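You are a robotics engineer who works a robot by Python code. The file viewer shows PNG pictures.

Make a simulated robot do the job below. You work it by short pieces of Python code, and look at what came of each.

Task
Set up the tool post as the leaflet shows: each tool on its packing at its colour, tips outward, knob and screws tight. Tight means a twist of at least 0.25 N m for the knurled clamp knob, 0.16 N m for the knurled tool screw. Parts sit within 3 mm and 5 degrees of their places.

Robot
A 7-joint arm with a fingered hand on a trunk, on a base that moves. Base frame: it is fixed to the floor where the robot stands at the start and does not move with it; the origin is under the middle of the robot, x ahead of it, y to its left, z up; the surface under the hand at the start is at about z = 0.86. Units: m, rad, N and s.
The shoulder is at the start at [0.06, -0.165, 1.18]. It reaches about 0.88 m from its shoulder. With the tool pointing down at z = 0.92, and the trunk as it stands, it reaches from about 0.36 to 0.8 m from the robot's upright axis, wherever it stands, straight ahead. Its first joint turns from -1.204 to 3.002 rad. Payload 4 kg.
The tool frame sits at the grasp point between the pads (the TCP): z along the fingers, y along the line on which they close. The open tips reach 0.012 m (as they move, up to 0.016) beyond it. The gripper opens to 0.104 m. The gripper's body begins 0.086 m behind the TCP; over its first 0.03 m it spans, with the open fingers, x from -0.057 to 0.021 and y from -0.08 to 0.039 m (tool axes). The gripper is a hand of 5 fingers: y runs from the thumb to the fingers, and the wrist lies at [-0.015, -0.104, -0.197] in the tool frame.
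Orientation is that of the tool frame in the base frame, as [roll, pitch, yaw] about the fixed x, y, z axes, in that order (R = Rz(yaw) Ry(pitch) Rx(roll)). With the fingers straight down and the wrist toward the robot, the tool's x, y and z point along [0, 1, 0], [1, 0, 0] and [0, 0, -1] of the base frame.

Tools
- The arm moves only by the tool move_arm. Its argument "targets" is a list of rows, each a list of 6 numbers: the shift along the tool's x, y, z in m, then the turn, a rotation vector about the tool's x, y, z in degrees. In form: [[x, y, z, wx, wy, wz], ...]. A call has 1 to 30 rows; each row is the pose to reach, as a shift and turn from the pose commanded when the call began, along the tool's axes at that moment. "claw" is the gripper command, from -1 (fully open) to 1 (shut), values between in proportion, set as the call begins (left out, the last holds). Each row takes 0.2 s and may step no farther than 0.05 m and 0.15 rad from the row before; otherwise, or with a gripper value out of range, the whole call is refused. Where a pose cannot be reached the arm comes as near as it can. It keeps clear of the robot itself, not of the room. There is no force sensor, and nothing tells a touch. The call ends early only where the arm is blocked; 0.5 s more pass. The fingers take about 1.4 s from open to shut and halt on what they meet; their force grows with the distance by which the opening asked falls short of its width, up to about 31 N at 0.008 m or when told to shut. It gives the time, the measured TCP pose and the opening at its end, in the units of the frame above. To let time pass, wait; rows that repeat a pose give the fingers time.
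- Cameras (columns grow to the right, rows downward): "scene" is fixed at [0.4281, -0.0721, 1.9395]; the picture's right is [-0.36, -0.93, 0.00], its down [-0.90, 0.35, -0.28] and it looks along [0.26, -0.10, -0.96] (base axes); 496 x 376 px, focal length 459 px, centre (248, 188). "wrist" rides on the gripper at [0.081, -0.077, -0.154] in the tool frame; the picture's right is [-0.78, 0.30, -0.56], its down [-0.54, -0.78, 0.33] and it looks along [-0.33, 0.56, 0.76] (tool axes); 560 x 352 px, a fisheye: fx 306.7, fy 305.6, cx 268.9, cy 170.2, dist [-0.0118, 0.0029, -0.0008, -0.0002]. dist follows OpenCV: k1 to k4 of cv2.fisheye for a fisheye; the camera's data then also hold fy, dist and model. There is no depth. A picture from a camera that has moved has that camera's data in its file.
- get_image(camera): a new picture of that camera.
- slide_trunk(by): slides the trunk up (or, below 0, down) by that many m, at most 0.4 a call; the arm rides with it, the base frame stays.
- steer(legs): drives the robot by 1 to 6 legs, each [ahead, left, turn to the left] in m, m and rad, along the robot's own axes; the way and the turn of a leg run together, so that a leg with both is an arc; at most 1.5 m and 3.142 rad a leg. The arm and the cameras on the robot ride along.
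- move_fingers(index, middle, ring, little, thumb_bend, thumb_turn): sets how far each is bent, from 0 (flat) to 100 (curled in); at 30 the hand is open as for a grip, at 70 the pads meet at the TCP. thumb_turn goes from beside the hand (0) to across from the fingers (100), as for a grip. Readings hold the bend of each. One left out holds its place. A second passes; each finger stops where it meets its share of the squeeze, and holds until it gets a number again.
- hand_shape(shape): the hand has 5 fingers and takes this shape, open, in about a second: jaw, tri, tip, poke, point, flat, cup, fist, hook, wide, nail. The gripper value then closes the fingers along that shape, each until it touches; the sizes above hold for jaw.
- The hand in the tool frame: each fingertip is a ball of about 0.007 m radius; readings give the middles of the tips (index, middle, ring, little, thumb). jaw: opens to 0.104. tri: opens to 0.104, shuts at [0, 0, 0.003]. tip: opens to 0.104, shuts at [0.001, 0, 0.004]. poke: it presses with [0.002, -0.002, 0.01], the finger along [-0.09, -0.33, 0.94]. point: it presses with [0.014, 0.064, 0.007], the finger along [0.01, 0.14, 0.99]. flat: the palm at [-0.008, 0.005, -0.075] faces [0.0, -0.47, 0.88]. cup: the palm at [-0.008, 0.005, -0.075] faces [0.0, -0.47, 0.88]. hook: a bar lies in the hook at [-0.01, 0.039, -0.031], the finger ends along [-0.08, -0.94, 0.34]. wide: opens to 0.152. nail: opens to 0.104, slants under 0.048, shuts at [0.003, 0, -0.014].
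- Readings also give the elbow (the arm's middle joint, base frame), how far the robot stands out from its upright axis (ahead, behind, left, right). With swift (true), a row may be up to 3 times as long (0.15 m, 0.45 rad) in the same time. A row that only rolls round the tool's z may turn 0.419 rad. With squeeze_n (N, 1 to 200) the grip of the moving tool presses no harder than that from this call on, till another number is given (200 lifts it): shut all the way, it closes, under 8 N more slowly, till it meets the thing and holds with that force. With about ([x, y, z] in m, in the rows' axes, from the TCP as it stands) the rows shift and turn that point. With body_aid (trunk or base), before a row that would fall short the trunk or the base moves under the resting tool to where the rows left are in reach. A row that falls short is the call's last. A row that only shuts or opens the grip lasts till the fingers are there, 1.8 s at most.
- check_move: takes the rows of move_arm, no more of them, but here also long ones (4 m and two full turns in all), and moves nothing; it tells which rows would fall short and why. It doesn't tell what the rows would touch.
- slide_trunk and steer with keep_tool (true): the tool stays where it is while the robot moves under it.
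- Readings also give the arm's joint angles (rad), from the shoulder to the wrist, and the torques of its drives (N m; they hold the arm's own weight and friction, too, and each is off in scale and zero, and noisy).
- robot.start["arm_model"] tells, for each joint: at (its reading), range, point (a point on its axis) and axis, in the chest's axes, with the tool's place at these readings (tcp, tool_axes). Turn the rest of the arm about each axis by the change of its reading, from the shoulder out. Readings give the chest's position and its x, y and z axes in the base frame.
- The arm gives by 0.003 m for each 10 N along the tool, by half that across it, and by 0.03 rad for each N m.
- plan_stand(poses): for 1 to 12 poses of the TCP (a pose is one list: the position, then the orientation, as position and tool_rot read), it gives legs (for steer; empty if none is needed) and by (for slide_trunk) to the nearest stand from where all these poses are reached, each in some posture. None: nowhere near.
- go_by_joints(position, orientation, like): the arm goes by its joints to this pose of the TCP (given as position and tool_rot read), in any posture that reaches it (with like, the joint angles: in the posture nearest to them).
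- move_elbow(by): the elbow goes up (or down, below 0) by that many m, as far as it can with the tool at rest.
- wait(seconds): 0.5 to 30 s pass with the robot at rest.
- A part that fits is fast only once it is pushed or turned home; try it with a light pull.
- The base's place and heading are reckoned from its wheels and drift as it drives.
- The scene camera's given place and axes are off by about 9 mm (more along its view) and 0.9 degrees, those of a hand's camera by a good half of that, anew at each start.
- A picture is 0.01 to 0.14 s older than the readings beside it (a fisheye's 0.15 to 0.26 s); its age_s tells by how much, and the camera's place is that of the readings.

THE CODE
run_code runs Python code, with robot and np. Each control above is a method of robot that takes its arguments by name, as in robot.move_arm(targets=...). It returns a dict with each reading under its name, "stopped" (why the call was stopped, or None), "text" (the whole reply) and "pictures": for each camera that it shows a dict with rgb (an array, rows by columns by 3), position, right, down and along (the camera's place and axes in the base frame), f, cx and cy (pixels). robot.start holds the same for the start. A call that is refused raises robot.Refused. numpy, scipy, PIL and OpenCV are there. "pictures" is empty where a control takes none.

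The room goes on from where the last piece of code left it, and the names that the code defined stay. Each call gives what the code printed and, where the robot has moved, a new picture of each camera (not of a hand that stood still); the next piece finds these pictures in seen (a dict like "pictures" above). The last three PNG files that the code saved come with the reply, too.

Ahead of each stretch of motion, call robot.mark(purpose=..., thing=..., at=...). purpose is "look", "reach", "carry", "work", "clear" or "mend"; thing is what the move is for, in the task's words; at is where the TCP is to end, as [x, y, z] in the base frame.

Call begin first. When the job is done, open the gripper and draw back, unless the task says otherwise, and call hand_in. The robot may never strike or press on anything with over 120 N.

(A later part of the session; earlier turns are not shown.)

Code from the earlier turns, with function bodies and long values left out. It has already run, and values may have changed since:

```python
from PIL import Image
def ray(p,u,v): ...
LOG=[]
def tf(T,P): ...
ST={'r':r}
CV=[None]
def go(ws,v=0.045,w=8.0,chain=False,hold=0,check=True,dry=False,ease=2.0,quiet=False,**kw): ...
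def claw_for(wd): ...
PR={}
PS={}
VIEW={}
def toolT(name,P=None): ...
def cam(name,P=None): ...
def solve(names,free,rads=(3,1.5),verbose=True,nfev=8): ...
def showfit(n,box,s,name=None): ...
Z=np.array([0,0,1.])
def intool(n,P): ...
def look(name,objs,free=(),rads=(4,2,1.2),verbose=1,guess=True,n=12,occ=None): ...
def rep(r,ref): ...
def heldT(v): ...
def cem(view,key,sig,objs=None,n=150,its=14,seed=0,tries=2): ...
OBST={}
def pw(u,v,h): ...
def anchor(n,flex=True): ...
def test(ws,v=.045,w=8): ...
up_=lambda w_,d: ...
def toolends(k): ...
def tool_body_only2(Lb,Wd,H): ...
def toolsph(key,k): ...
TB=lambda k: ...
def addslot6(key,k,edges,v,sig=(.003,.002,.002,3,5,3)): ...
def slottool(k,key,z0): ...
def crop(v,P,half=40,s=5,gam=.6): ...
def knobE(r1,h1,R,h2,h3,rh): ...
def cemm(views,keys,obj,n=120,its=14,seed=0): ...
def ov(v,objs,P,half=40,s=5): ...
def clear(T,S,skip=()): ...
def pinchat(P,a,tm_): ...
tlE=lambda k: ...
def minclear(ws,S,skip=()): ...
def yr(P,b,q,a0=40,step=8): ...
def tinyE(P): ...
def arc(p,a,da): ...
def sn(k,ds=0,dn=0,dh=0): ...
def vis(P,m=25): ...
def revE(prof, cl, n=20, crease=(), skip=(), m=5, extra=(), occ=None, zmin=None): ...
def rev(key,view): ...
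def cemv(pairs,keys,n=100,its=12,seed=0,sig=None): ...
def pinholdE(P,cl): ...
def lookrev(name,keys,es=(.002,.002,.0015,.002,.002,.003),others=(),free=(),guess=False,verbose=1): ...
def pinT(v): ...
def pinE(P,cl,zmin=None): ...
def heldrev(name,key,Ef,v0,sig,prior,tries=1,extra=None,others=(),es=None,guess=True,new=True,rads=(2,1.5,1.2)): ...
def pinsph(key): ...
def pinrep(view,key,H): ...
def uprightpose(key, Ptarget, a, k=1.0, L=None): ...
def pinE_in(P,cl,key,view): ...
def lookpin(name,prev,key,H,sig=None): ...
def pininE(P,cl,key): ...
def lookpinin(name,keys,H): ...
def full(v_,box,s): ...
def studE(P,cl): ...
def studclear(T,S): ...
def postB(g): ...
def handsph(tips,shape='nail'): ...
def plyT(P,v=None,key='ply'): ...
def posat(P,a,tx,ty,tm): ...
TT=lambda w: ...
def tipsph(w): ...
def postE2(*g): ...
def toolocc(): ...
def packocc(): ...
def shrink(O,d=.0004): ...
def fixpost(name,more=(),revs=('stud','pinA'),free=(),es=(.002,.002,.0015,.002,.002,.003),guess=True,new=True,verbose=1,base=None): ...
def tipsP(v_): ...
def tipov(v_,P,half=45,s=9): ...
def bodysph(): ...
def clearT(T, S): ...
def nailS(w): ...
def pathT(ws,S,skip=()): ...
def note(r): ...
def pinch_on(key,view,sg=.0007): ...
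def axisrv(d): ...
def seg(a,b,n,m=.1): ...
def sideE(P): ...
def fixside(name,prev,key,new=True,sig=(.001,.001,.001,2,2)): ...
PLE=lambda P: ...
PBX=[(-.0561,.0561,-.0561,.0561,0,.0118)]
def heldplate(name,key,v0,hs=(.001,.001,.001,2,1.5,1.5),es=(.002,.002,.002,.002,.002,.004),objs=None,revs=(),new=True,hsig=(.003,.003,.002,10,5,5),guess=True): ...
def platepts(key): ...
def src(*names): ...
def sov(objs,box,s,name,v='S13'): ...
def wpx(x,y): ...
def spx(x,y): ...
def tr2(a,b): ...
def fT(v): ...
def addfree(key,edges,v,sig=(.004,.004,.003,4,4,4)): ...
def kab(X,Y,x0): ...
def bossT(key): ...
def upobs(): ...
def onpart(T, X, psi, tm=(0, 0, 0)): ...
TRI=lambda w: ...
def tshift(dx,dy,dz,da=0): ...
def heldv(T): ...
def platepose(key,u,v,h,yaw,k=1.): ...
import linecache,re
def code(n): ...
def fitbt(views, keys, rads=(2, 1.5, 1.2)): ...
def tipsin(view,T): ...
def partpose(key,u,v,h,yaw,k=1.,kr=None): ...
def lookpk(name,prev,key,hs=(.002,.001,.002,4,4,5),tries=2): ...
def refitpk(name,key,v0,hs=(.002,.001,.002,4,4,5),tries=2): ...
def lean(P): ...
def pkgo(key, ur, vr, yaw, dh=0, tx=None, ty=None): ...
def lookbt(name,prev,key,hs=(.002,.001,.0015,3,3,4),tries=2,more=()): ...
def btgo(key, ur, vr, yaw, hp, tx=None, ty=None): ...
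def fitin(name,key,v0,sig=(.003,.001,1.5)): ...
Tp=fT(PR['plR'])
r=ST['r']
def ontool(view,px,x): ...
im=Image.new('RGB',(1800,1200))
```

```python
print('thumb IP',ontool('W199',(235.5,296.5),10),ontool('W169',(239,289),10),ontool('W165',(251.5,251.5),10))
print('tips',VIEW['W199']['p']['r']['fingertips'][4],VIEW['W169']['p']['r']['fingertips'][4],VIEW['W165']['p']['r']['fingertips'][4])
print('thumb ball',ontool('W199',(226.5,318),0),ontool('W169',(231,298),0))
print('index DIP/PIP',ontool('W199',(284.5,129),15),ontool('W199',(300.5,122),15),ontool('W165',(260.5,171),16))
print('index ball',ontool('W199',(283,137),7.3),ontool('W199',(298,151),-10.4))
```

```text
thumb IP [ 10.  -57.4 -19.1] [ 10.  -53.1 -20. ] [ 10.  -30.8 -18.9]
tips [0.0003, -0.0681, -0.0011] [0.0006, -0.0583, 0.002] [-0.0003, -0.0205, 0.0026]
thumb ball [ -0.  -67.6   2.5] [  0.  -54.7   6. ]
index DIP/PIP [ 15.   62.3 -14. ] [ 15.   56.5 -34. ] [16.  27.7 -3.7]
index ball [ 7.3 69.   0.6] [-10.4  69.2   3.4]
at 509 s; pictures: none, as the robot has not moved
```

```python
r=robot.hand_shape(shape='tri');note(r);print(r['fingertips'],r['bend'])
anchor('W198',flex=False)
Tp=fT(PR['plR']);psiP=PR['post'][2]+PR['plR'][3]+90
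TMP=np.array([-.0005,-.0003,.0034])
wg=posat(tf(Tp,[0,.01965,.0142]),psiP,9.9,0,TMP);wh=up_(wg,.016)
S=TRI(.088);pathT([up_(wg,.025),wg],S);test([up_(wg,.025),wg],.01)
r=go([up_(wg,.026),wh],v=.008,w=4,hold=1,claw=claw_for(.088),squeeze_n=200);ref=r
def lookplate(name,key='plR'):
    look(name,[]);cem(name,'e_'+name,(.002,.002,.002,.002,.002,.004),[key],n=70,its=10,tries=1);VIEW[name]['objs']=[key]
    PS['e_'+name]=(np.zeros(6),np.array([.003,.003,.003,.002,.002,.003]));solve([name],[],(2,1.5,1.2))
    print((tf(np.linalg.inv(fT(PR[key]))@toolT(name),np.array(ST['r']['fingertips'])[[0,1,4]])*1000).round(1).tolist())
lookplate('W200')
showfit('W200',(100,60,380,352),5,'a.png')
```

```text
[[0.0089, 0.0575, 0.0032], [-0.0085, 0.0599, 0.0039], [-0.025, -0.0093, -0.0572], [-0.0369, -0.007, -0.0631], [0.0008, -0.0592, 0.0022]] [30.0, 30.0, 97.0, 97.0, 32.0, 97.0]
{'plate': (3.7, 0.93, 15), 'board': (5.2, 0.93, 0), 'table': (14.2, 0.93, 0), 'railR': (15.6, 0.93, 15), 'railL': (33.7, 0.93, 85), 'knob': (55.2, 0.93, 69)}
7 every row is in reach
fingertips at the last pose, as now bent (base frame): [[0.734, 0.182, 0.882], [0.751, 0.175, 0.881], [0.738, 0.118, 0.953], [0.749, 0.113, 0.958], [0.686, 0.076, 0.903]]
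t 511.6 pose [0.7162, 0.1306, 0.9113, 61.4711, 9.4304, -0.2302] w 0.0909 stopped None | err mm [2.6 2.1 0.9] [-0.09 -0.47 -0.23]
   q [1.567, 0.201, -2.04, 1.264, 1.758, -0.644, -0.084] tau [24.15, -1.06, 6.35, 0.03, 0.04, 0.88, -0.13] tips [0.0088, 0.0482, 0.0057] [0.0002, -0.0509, 0.0024] chest z 1.2718
e_W200 [ 0.0014  0.001  -0.0008 -0.0003  0.0014  0.0027] +- [0.0001 0.0001 0.0002 0.0019 0.0018 0.0017]
{'W200': (80, 0.27)} cost 35.7 1.7
[[-8.4, 70.0, 20.3], [7.6, 73.7, 20.6], [0.1, -27.2, 39.7]]
at 512 s; pictures: scene, wrist, a.png
```

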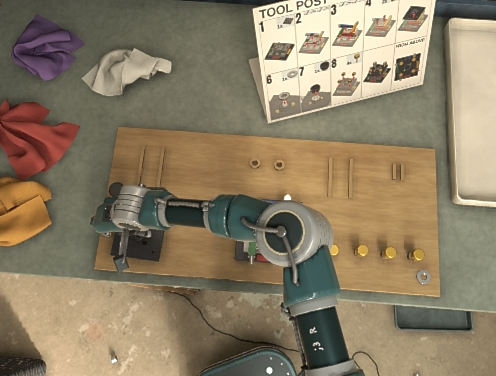

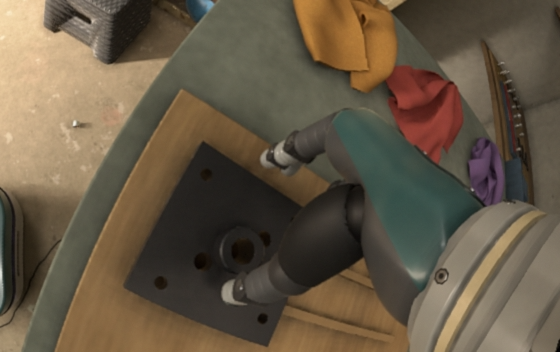

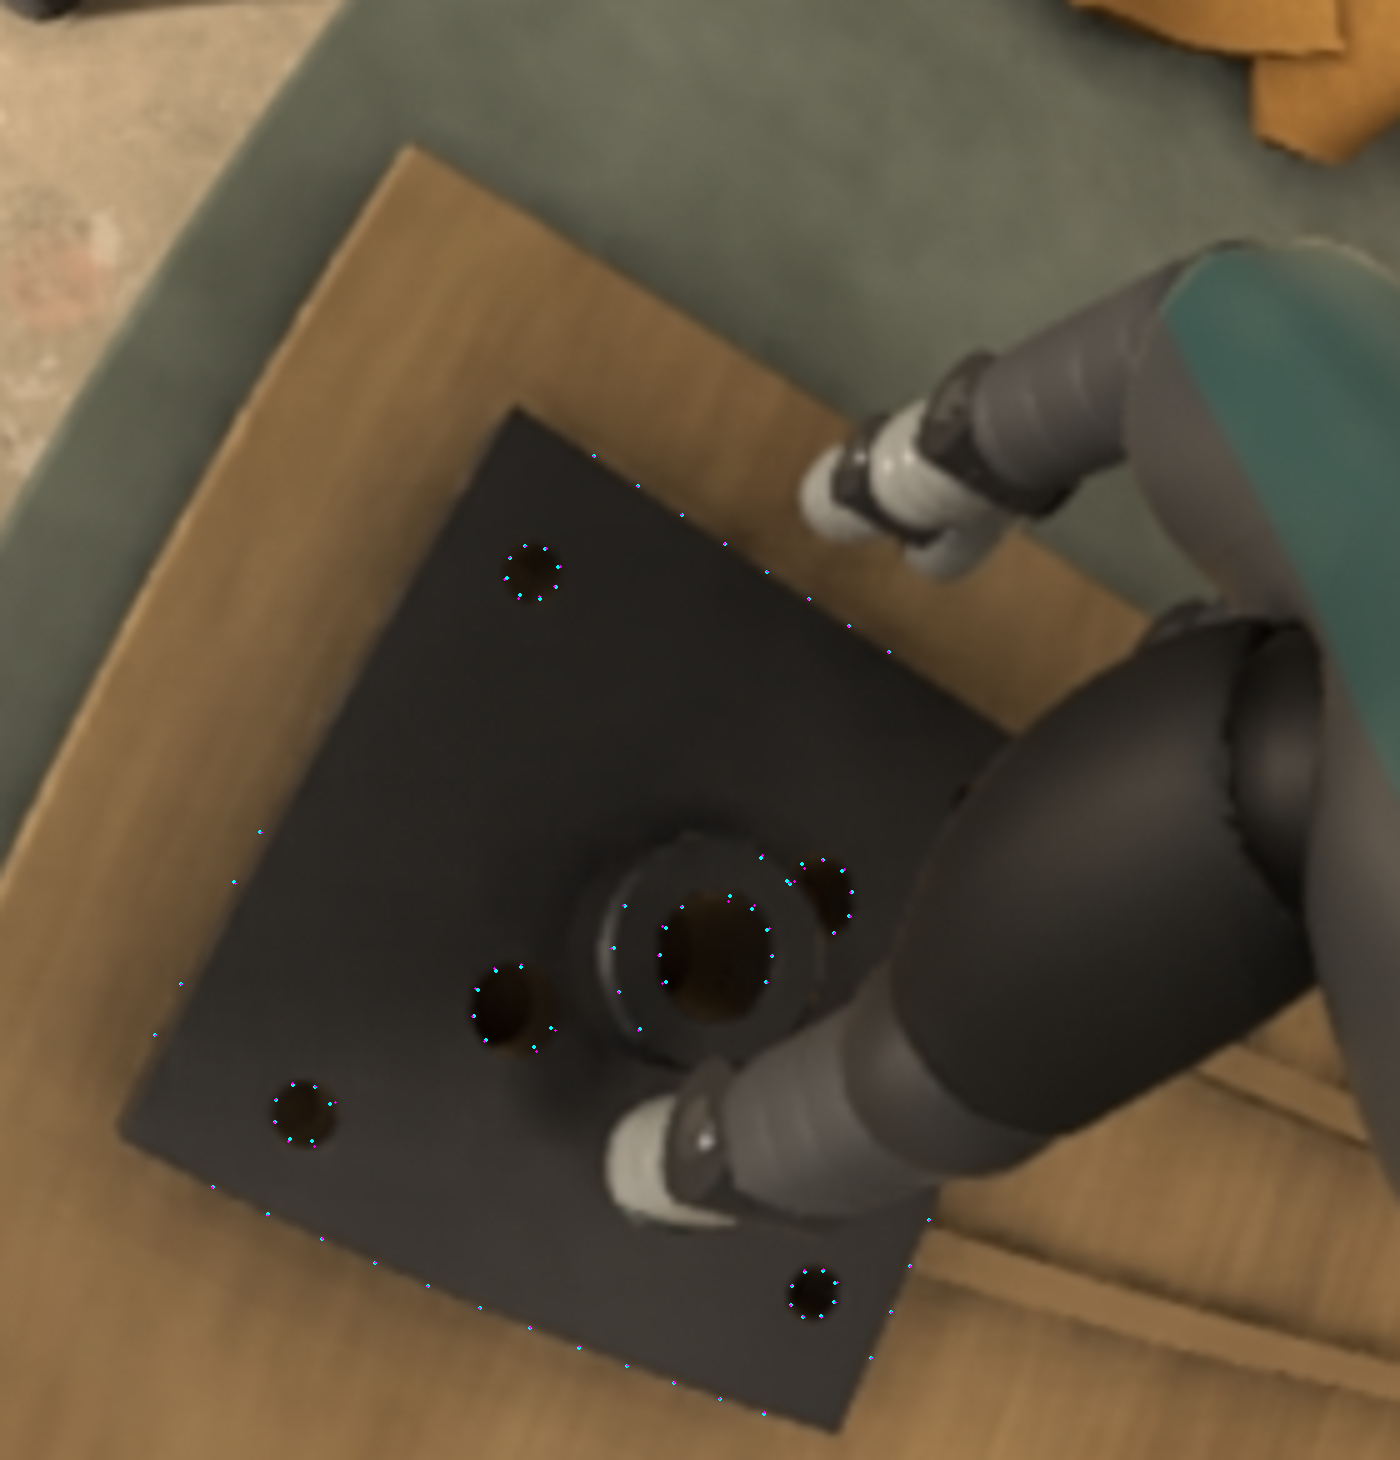

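```python
anchor('W200',flex=False)
wg=posat(tf(Tp,[0,.0194,.0146]),psiP,9.9,0,TMP)
r=go([up_(wg,.010),wg],v=.005,w=4,hold=1);rep(r,ref)
lookplate('W201')
tipov('W201',tf(toolT('W201'),[0,0,0]),110,7).save('a.png')
```

```text
t 513.1 pose [0.7137, 0.1281, 0.895, 61.4221, 10.5764, -0.1152] w 0.0875 stopped None | err mm [ 0.3 -0.2  0.2] [-0.13  0.68 -0.12]
   q [1.538, 0.187, -2.044, 1.234, 1.749, -0.646, -0.094] tau [23.46, -1.62, 6.25, 0.12, 0.01, 0.88, -0.11] tips [0.0079, 0.0495, 0.004] [0.0002, -0.0519, 0.0029] chest z 1.2716
z 0.895 cmd 0.8948 F [-0.1 -0.6  1.3] tips [0.0079, 0.0495, 0.004] [0.0002, -0.0519, 0.0029] w 0.0875
e_W201 [ 0.0004  0.0015 -0.0016 -0.0001  0.0014  0.0017] +- [0.0001 0.0001 0.0002 0.0019 0.0017 0.0016]
{'W201': (73, 0.22)} cost 30.7 1.4
[[-8.3, 69.4, 4.0], [6.8, 71.5, 2.8], [-0.8, -30.1, 23.7]]
at 513 s; pictures: scene, wrist, a.png
```

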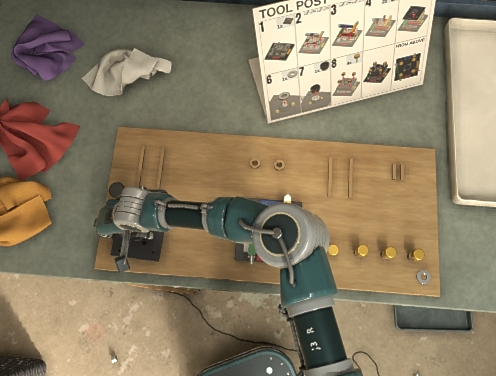

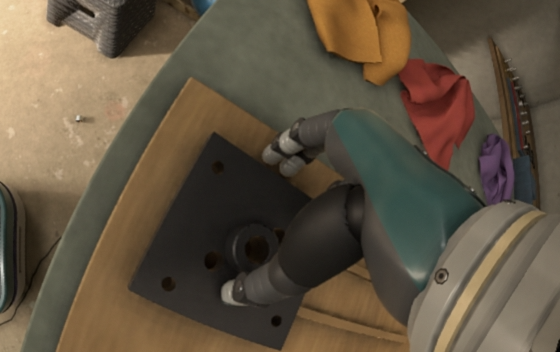

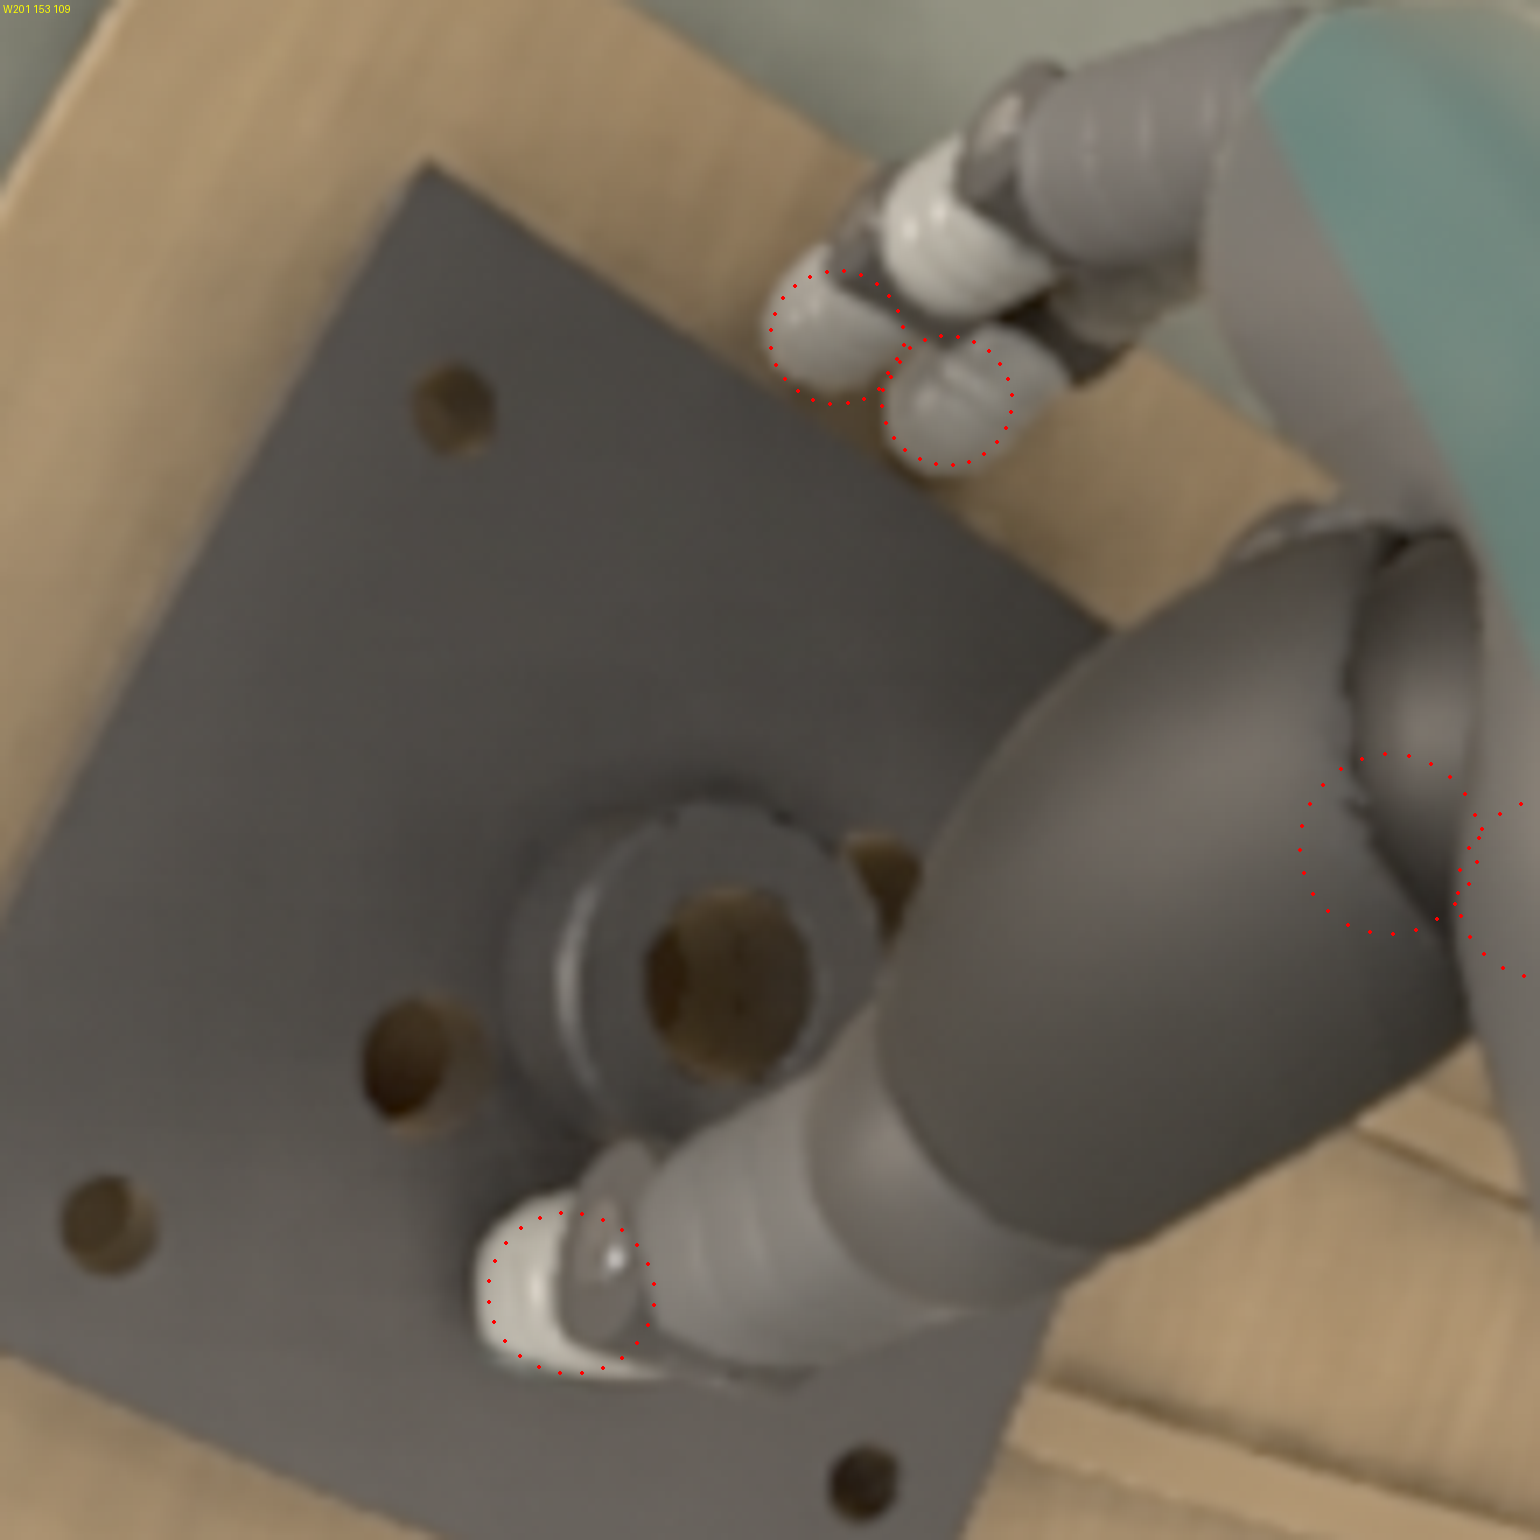

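```python
v=CV[0]
r=go([(v[:3]-Z*.0003,v[3],v[4]-.5,v[5])],hold=4,claw=1,squeeze_n=200);rep(r,ref);print(r['fingertips'],r['bend'])
look('W202',[])
v0=heldv(np.linalg.inv(toolT('W202'))@Tp);print(v0)
T=heldplate('W202','hp202',v0,new=False,objs=[],es=None,hs=(.0015,.0015,.001,1.5,1,1))
def tipsonplate(view,key): return (tf(np.linalg.inv(heldT(PR[key])),np.array(VIEW[view]['p']['r']['fingertips'])[[0,1,4]])*1000).round(1).tolist()
print(tipsonplate('W202','hp202'))
tipov('W202',tf(toolT('W202'),[0,0,0]),110,7).save('a.png')
```

```text
t 515.0 pose [0.7134, 0.1298, 0.8946, 61.7146, 9.3159, -0.0575] w 0.0633 stopped None | err mm [-0.   1.5  0.1] [ 0.16 -0.08 -0.06]
   q [1.532, 0.197, -2.04, 1.246, 1.742, -0.625, -0.098] tau [21.31, -1.73, 5.64, 0.35, -0.15, 1.3, -0.18] tips [0.0092, 0.0392, 0.0035] [-0.0001, -0.0425, 0.0033] chest z 1.2706
z 0.8946 cmd 0.8945 F [-2.4 -3.3  6.4] tips [0.0092, 0.0392, 0.0035] [-0.0001, -0.0425, 0.0033] w 0.0633
[[0.0092, 0.0392, 0.0035], [-0.0084, 0.0399, 0.0035], [-0.0242, -0.0065, -0.0618], [-0.0362, -0.0087, -0.0675], [-0.0001, -0.0425, 0.0033]] [45.0, 45.0, 99.0, 100.0, 48.0, 99.0]
[  -0.0023   -0.0183    0.0206 -179.7759    9.3708    0.1678]
hp202 [  -0.0021   -0.018     0.0201 -179.7685    9.851     0.8337] +- [0.0001 0.0001 0.0002 0.1178 0.3493 0.2323]
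e_W202 [ 0.  0.  0. -0.  0. -0.] +- [0.0015 0.0015 0.0015 0.002  0.002  0.002 ]
{'W202': (72, 0.21)} cost 23.3 0.1
plate in post frame: uvh [-35.  300.5   9.4] yaw -2.97 normal (deg u,v) [-0.84 -0.47]
[[-11.2, 59.2, 6.7], [6.4, 59.9, 6.4], [-1.6, -21.3, 20.8]]
at 515 s; pictures: scene, wrist, a.png
```

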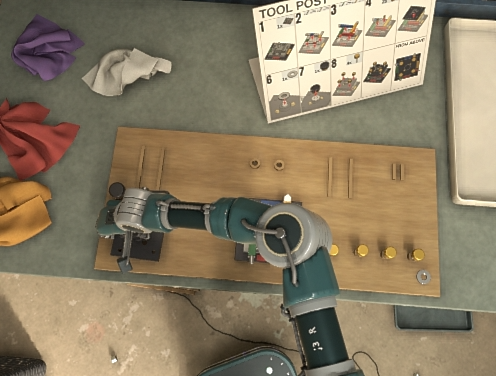

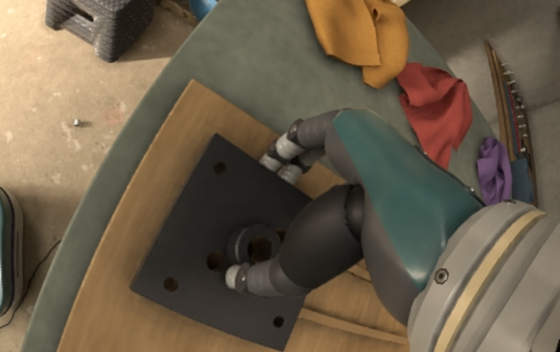

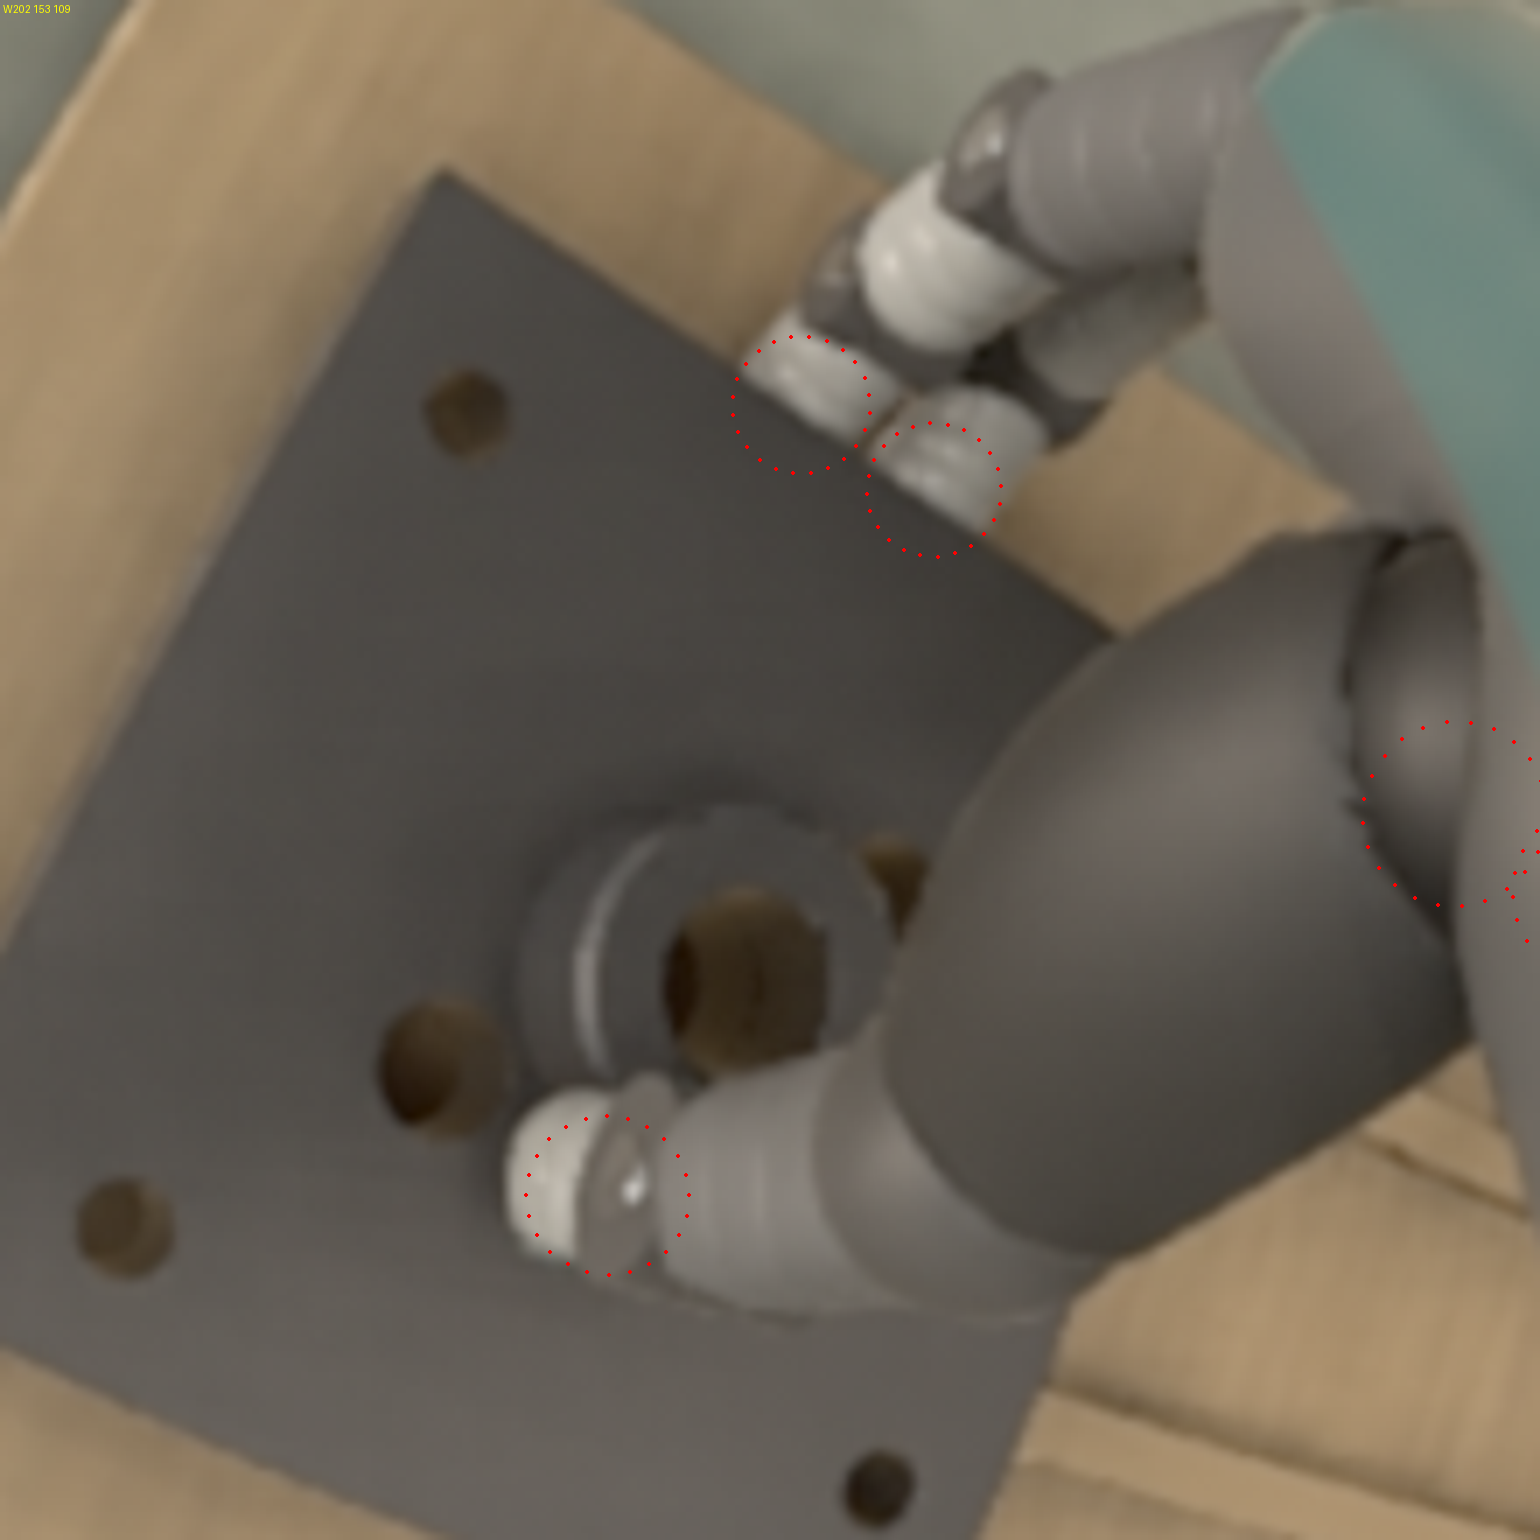

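```python
robot.mark(purpose='carry',thing='top plate',at=[float(x) for x in pw(19,0,49.8+17)])
v=CV[0]
r=go([(v[:3]+Z*.020,v[3],v[4],v[5])],v=.006,ease=1.5);rep(r,ref);print(r['fingertips'])
T=heldplate('W203','hp203',PR['hp202'],objs=[],es=None,hs=(.0015,.0015,.0015,2,2,2),guess=False)
print(tipsonplate('W203','hp203'))
showfit('W203',(100,60,380,352),5,'a.png')
```

```text
t 516.8 pose [0.7144, 0.1291, 0.9126, 61.4327, 9.3159, -0.0] w 0.0187 stopped None | err mm [ 1.   0.8 -1.9] [-0.12 -0.08 -0.  ]
   q [1.56, 0.209, -2.021, 1.271, 1.738, -0.653, -0.077] tau [24.35, -1.69, 6.32, 0.42, -0.02, 0.72, -0.09] tips [0.0064, 0.0123, 0.0019] [0.0027, 0.0046, -0.0047] chest z 1.2709
z 0.9126 cmd 0.9145 F [ 0.8  0.2 -0.2] tips [0.0064, 0.0123, 0.0019] [0.0027, 0.0046, -0.0047] w 0.0187
[[0.0064, 0.0123, 0.0019], [-0.0096, 0.0099, -0.0008], [-0.0244, -0.0059, -0.0639], [-0.0372, -0.0071, -0.0688], [0.0027, 0.0046, -0.0047]]
hp203 [  -0.0028   -0.0174    0.0191 -180.867     8.2907    2.7316] +- [0.0002 0.0003 0.0005 0.2688 0.7423 0.4417]
e_W203 [ 0.  0.  0. -0. -0. -0.] +- [0.0015 0.0015 0.0015 0.002  0.002  0.002 ]
{'W203': (17, 0.23)} cost 9.7 0.6
plate in post frame: uvh [-33.2 302.   27.2] yaw -1.78 normal (deg u,v) [-2.44  1.1 ]
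[[-7.9, 32.1, 13.1], [8.2, 29.8, 15.4], [-4.0, 25.3, 20.6]]
at 517 s; pictures: scene, wrist, a.png
```

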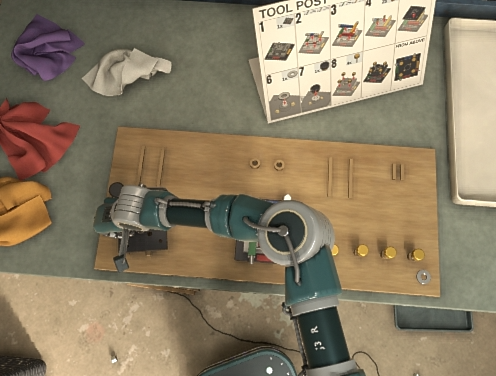

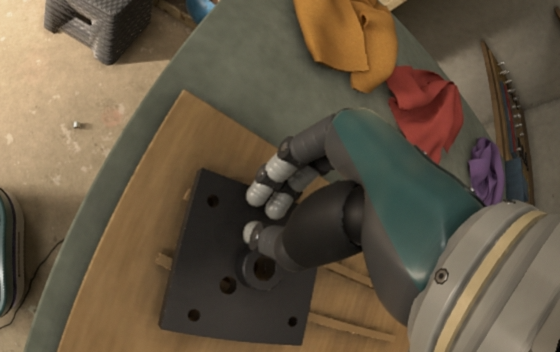

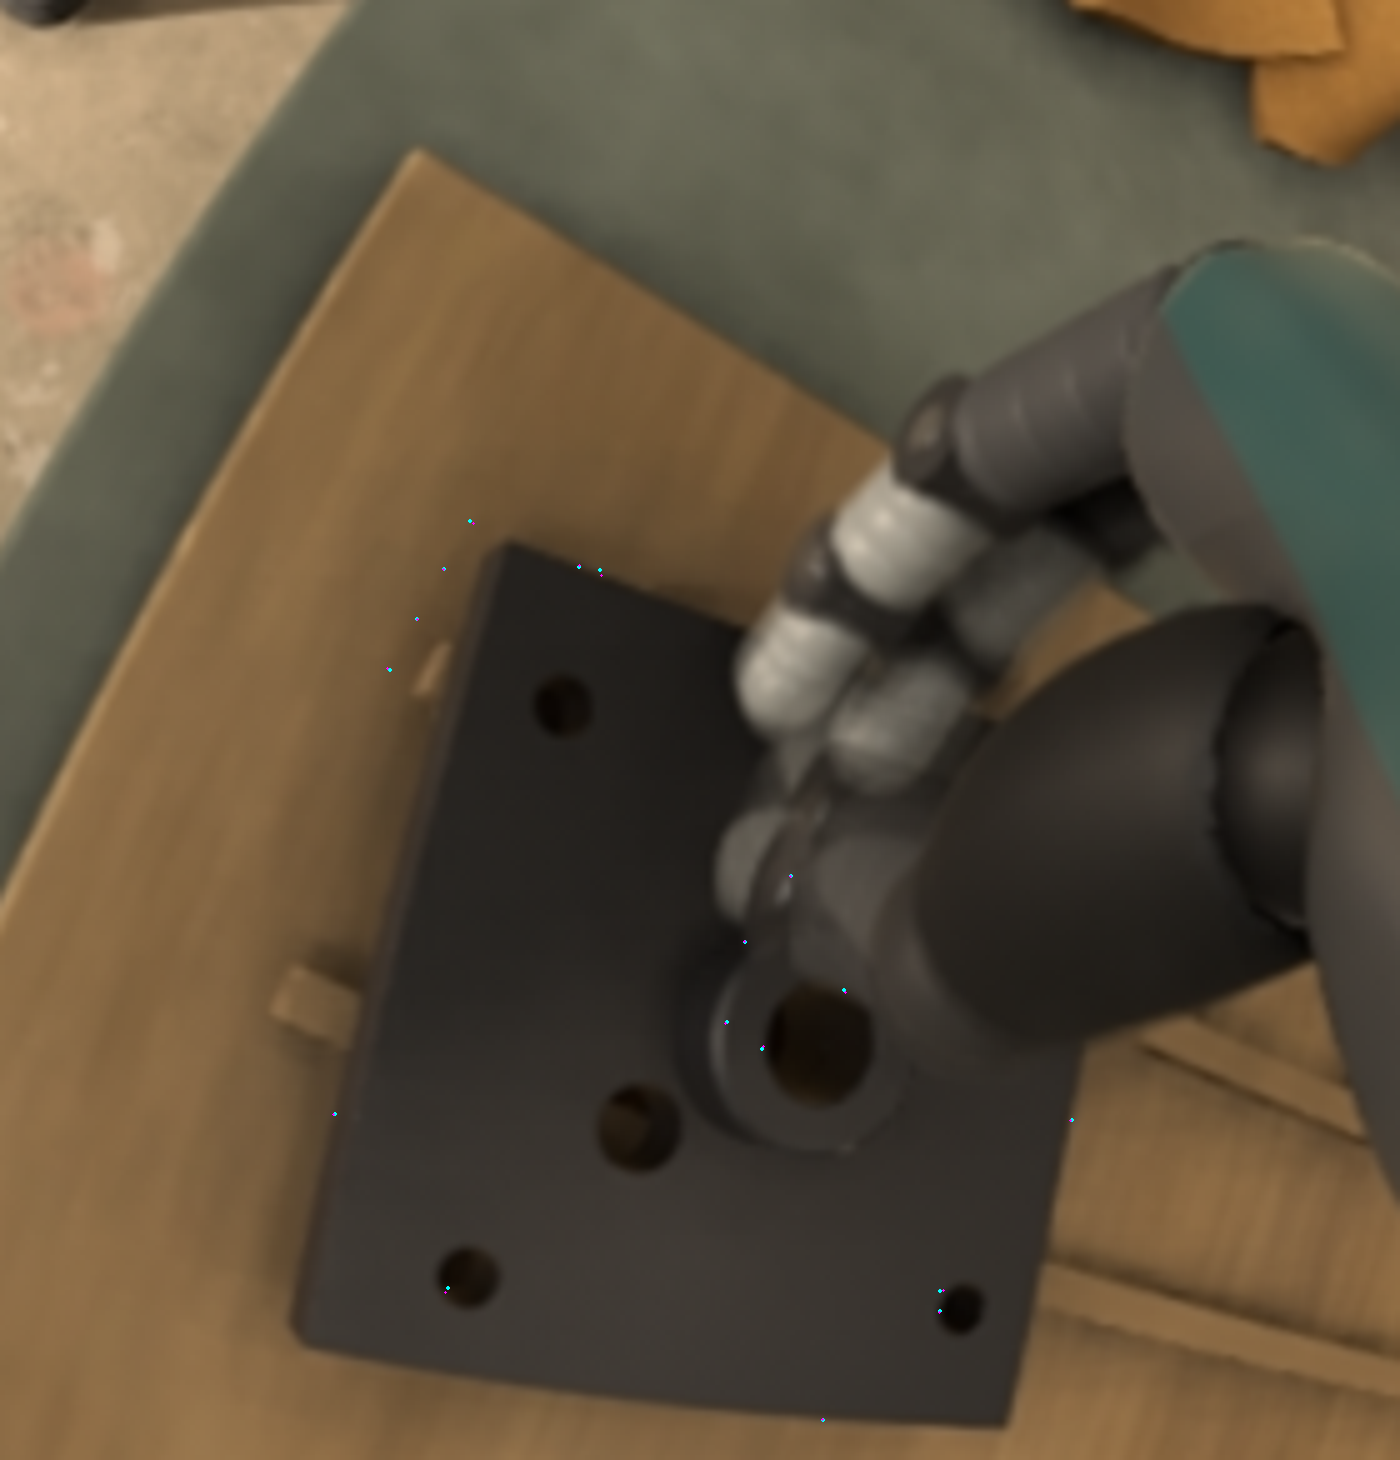

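```python
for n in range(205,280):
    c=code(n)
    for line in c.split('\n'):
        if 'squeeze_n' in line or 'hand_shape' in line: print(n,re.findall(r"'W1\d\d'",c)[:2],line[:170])
print()
for l in LOG:
    if 300<l['t']<398: print(l['t'],l['shape'],l['width'],(np.array(l['fingertips'])[[0,4]]*1000).round(1).tolist(),round(l['position'][2],3))
```

```text
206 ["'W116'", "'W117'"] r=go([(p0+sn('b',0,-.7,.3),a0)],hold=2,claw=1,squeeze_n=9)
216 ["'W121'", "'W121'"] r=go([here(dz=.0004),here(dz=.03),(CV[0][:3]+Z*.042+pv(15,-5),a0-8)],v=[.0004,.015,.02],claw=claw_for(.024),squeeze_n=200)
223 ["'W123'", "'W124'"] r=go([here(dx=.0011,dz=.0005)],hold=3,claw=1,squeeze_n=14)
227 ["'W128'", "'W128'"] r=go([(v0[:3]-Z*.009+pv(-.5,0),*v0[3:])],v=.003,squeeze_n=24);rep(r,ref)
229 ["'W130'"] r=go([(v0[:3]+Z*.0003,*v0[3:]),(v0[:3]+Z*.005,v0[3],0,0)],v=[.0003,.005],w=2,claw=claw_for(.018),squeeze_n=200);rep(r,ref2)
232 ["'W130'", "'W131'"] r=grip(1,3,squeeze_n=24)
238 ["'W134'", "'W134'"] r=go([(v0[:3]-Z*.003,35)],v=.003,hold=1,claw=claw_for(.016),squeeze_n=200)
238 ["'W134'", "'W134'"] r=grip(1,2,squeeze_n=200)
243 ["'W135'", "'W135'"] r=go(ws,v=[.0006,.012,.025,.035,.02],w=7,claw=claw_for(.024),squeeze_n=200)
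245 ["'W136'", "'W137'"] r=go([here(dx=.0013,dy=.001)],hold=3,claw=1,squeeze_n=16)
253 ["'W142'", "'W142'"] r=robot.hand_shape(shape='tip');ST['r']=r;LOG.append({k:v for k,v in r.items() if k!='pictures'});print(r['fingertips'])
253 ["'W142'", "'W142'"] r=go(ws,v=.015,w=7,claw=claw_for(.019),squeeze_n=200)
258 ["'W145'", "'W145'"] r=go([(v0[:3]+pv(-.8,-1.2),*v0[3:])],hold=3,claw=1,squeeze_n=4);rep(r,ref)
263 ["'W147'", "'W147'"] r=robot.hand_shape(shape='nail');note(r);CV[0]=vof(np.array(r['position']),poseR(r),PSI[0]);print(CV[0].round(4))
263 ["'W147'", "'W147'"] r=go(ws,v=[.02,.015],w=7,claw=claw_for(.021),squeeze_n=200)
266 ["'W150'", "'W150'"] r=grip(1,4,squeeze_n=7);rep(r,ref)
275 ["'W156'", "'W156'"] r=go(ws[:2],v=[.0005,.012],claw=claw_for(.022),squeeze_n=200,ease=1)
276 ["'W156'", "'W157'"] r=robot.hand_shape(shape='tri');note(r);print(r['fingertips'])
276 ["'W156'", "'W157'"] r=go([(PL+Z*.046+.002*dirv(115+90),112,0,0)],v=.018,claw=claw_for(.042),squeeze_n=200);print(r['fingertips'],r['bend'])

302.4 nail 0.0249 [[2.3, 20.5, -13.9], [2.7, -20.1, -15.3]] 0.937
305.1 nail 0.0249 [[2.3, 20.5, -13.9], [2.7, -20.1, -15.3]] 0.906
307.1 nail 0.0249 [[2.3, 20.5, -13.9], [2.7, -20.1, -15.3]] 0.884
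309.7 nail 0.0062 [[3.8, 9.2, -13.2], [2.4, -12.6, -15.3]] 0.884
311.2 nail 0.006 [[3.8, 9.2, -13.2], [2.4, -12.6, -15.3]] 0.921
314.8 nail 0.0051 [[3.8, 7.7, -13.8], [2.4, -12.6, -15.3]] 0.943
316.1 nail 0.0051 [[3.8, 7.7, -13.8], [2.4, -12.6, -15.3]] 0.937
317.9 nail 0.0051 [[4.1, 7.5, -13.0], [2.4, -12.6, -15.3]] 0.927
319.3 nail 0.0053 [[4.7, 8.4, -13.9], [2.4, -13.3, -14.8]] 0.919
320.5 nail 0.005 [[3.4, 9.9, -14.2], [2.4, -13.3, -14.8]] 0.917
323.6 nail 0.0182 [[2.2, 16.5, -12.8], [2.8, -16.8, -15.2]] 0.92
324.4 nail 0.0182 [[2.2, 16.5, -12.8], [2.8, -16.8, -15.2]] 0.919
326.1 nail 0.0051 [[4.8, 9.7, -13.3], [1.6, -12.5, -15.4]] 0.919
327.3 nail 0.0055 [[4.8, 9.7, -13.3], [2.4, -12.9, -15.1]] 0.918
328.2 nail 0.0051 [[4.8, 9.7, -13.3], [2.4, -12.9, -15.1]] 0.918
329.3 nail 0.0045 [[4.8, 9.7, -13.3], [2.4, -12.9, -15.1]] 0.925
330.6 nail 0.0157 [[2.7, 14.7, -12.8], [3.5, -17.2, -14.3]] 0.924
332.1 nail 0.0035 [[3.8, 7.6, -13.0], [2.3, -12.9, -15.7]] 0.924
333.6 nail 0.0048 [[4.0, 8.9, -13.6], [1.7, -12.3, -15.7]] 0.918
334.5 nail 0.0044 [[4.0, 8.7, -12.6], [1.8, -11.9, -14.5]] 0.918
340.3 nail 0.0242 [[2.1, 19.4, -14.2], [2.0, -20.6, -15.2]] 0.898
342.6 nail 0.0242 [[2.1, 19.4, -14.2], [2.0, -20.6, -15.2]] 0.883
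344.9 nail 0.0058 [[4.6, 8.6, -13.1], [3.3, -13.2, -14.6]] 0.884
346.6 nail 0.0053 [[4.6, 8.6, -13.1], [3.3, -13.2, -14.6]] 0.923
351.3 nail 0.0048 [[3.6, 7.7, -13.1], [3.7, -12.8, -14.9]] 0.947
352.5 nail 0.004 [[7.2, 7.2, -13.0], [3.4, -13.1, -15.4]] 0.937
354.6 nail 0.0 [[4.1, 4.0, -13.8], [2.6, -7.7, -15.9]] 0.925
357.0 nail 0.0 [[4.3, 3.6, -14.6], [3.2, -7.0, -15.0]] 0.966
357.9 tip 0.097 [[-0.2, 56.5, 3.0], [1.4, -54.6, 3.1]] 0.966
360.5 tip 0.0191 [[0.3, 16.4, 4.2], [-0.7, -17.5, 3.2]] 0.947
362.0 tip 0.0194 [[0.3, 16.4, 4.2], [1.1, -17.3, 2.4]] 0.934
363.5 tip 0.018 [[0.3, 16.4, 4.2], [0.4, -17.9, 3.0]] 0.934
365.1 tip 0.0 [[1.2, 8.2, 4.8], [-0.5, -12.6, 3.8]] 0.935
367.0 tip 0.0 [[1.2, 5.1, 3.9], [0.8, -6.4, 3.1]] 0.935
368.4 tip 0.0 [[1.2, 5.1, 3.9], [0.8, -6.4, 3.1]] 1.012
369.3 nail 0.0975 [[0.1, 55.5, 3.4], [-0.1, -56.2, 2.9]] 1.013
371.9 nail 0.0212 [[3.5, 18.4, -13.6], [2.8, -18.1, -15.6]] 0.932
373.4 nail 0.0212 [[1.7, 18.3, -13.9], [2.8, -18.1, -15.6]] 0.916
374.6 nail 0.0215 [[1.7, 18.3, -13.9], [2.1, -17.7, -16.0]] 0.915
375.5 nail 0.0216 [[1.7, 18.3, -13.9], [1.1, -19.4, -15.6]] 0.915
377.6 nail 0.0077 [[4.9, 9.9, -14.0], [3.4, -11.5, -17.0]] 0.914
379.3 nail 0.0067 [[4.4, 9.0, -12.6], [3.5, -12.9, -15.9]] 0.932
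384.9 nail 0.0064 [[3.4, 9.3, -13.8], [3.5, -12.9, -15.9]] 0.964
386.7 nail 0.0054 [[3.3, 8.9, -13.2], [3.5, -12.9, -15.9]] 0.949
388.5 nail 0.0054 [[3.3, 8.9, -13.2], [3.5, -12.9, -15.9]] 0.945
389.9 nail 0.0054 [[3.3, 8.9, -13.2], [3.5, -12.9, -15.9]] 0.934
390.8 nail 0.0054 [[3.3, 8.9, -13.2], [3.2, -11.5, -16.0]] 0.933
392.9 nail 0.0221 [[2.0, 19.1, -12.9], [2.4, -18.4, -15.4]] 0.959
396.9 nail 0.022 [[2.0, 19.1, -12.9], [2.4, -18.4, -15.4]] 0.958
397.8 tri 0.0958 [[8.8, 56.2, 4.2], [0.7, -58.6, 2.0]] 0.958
at 517 s; pictures: none, as the robot has not moved
```

```python
for k_ in('hp124','hp125','hp137','hp138','hp151','hp152'): print(k_,PR[k_].round(4))
V=VIEW['W203'];V.pop('held');V['objs']=[];V['M']={}
look('W204',[]);PR['e_W204'][:]=PR['e_W201'];PS['e_W204']=(PR['e_W201'].copy(),np.array([.0005]*3+[.001]*3))
addfree('plS',PLE,[-.025,.287,.0074,7,0,0],(.008,.008,.0003,5,.2,.2));print(cemm(['W204'],['plS'],'plS'))
PS['plS']=(PR['plS'].copy(),PS['plS'][1]);VIEW['W204']['objs']=['plS'];solve(['W204'],['plS'],(2,1.5,1.2))
OBST['plate']=(fT(PR['plS']),PBX+[(-.016,.016,-.016,.016,0,.0257)])
showfit('W204',(100,100,380,352),5,'a.png')
```

```text
hp124 [ 0.004  -0.0007 -0.0205  1.2717  0.087 ]
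hp125 [ 0.0047 -0.0005 -0.0203  3.1569 -0.1541]
hp137 [ 0.0052 -0.0005 -0.02    2.      0.    ]
hp138 [ 0.0062 -0.0001 -0.0198  4.8663 -3.0403]
hp151 [-0.0049 -0.0015 -0.0127 -3.1536 82.9894]
hp152 [-0.004  -0.0016 -0.0127 -1.3126 82.2863]
(np.float64(62.7), array([-0.0175,  0.2959,  0.0074,  9.2049,  0.0063,  0.0036]))
plS [-0.0175  0.2958  0.0075  9.2518  0.11   -0.0196] +- [0.0005 0.0005 0.0003 0.1258 0.1777 0.1494]
e_W204 [ 0.0004  0.0015 -0.0017  0.0001  0.0014  0.0017] +- [0.0005 0.0005 0.0003 0.001  0.001  0.001 ]
{'W204': (85, 0.29)} cost 39.1 0.5
at 517 s; pictures: a.png
```

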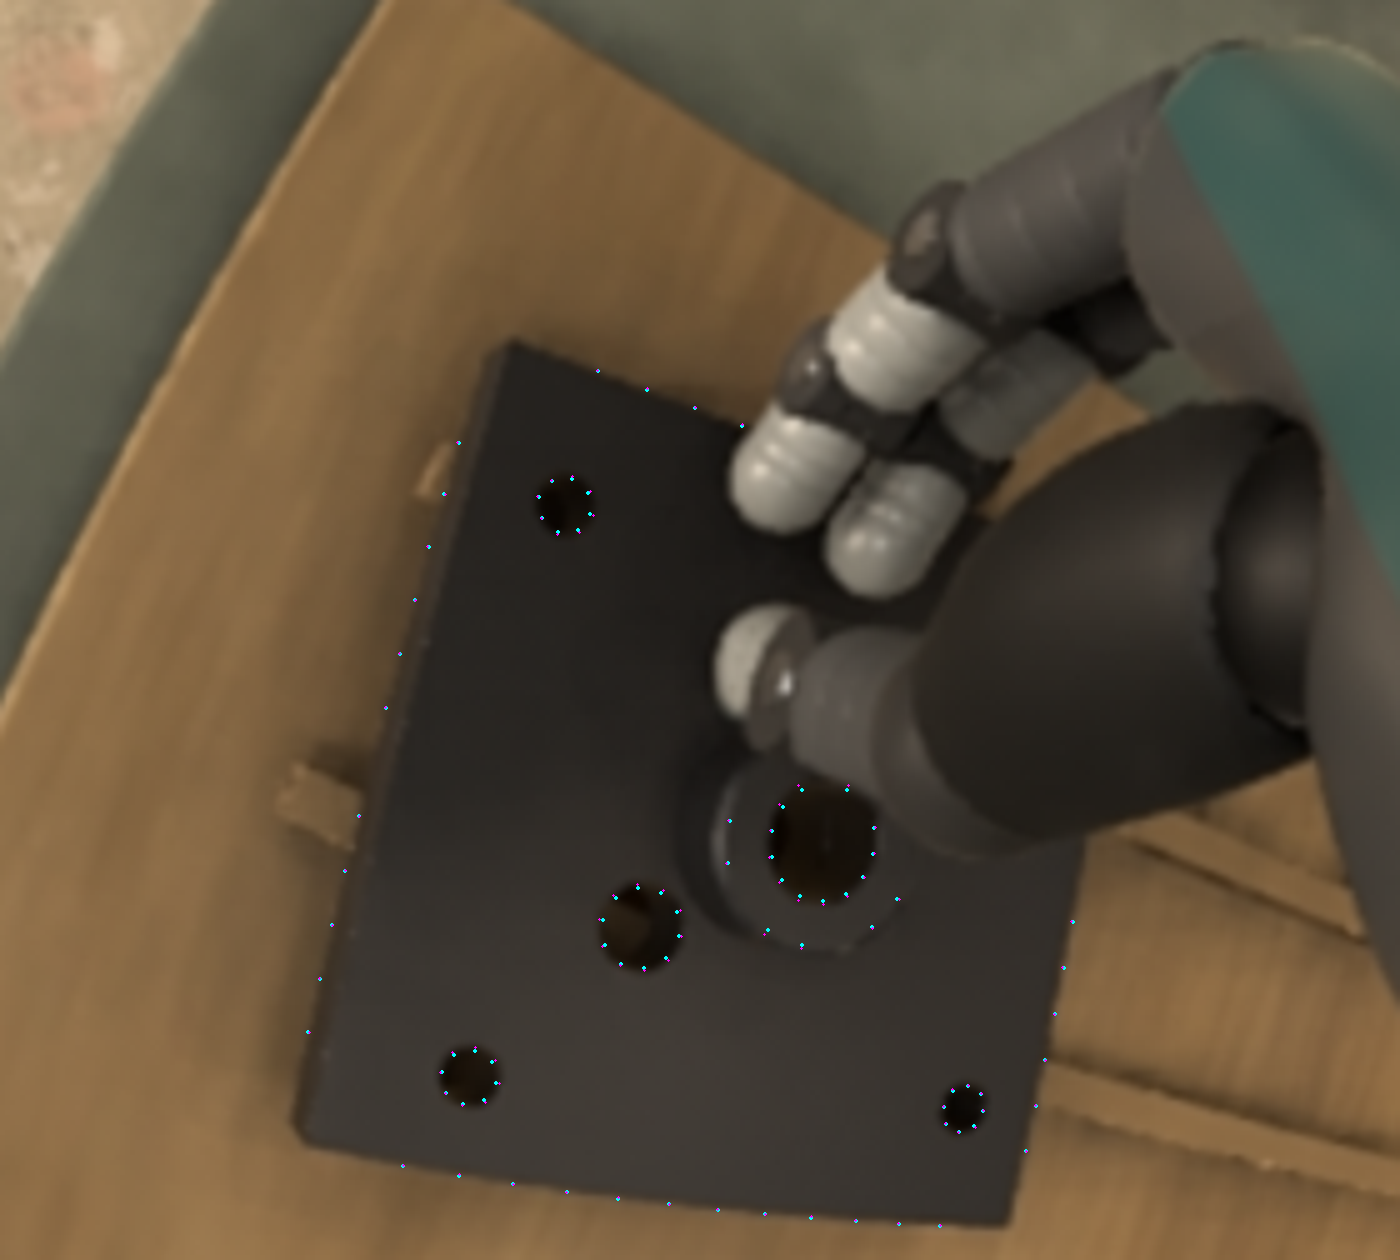

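```python
anchor('W204',flex=False);Tp=fT(PR['plS']);psiP=PR['post'][2]+PR['plS'][3]+45;print(psiP)
TMB=np.array([.003,-.0006,-.0145])
wg=posat(tf(Tp,[0,0,.0118+.0095]),psiP,0,0,TMB)
robot.mark(purpose='mend',thing='top plate (grip anew)',at=[float(x) for x in wg[0]])
v=CV[0];wh=up_(wg,.040)
r=go([(v[:3]+Z*.012,v[3]-4,v[4]*.7,0),wh],v=.015,w=7,claw=claw_for(.07))
r=robot.hand_shape(shape='nail');note(r)
r=go([up_(wg,.020)],v=.006,hold=2,claw=claw_for(.039));ref=r;print(r['fingertips'])
def lookplate(name,key='plS'):
    look(name,[]);cem(name,'e_'+name,(.002,.002,.002,.002,.002,.004),[key],n=70,its=10,tries=1);VIEW[name]['objs']=[key]
    PS['e_'+name]=(np.zeros(6),np.array([.003,.003,.003,.002,.002,.003]));solve([name],[],(2,1.5,1.2))
    print('boss top in tool',(intool(name,tf(fT(PR[key]),[0,0,.0257]))*1000).round(1),'tips',(np.array(ST['r']['fingertips'])[[0,4]]*1000).round(1).tolist())
lookplate('W205')
showfit('W205',(100,60,380,352),5,'a.png')
```

```text
28.98483907551286
t 519.2 pose [0.7224, 0.0973, 0.924, 29.0033, -0.2058, 0.0] w 0.0701 stopped None | err mm [2.8 2.3 0.2] [ 0.02 -0.21  0.  ]
   q [1.651, 0.33, -2.112, 1.576, 0.963, -0.646, 1.157] tau [22.07, -0.85, 6.64, 0.3, -0.35, 0.34, -0.12] tips [0.0084, 0.0425, 0.0034] [-0.0003, -0.0431, 0.0026] chest z 1.2617
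t 522.0 pose [0.7226, 0.0964, 0.9024, 29.0034, -0.2058, -0.0573] w 0.0394 stopped None | err mm [ 3.   1.4 -1.4] [ 0.02 -0.21 -0.06]
   q [1.602, 0.326, -2.112, 1.55, 0.913, -0.634, 1.173] tau [22.49, -0.88, 6.62, 0.4, -0.31, 0.41, -0.12] tips [0.001, 0.026, -0.0148] [0.0009, -0.0266, -0.0149] chest z 1.2616
[[0.001, 0.026, -0.0148], [-0.0082, -0.0039, -0.0465], [-0.0246, -0.0072, -0.0553], [-0.0355, -0.0081, -0.0626], [0.0009, -0.0266, -0.0149]]
e_W205 [-0.0003  0.     -0.0015  0.0008  0.0004 -0.0003] +- [0.0001 0.0001 0.0002 0.0018 0.0019 0.0016]
{'W205': (79, 0.28)} cost 34.1 0.5
boss top in tool [ 2.3 -1.6 -1.1] tips [[1.0, 26.0, -14.8], [0.9, -26.6, -14.9]]
at 522 s; pictures: scene, wrist, a.png
```

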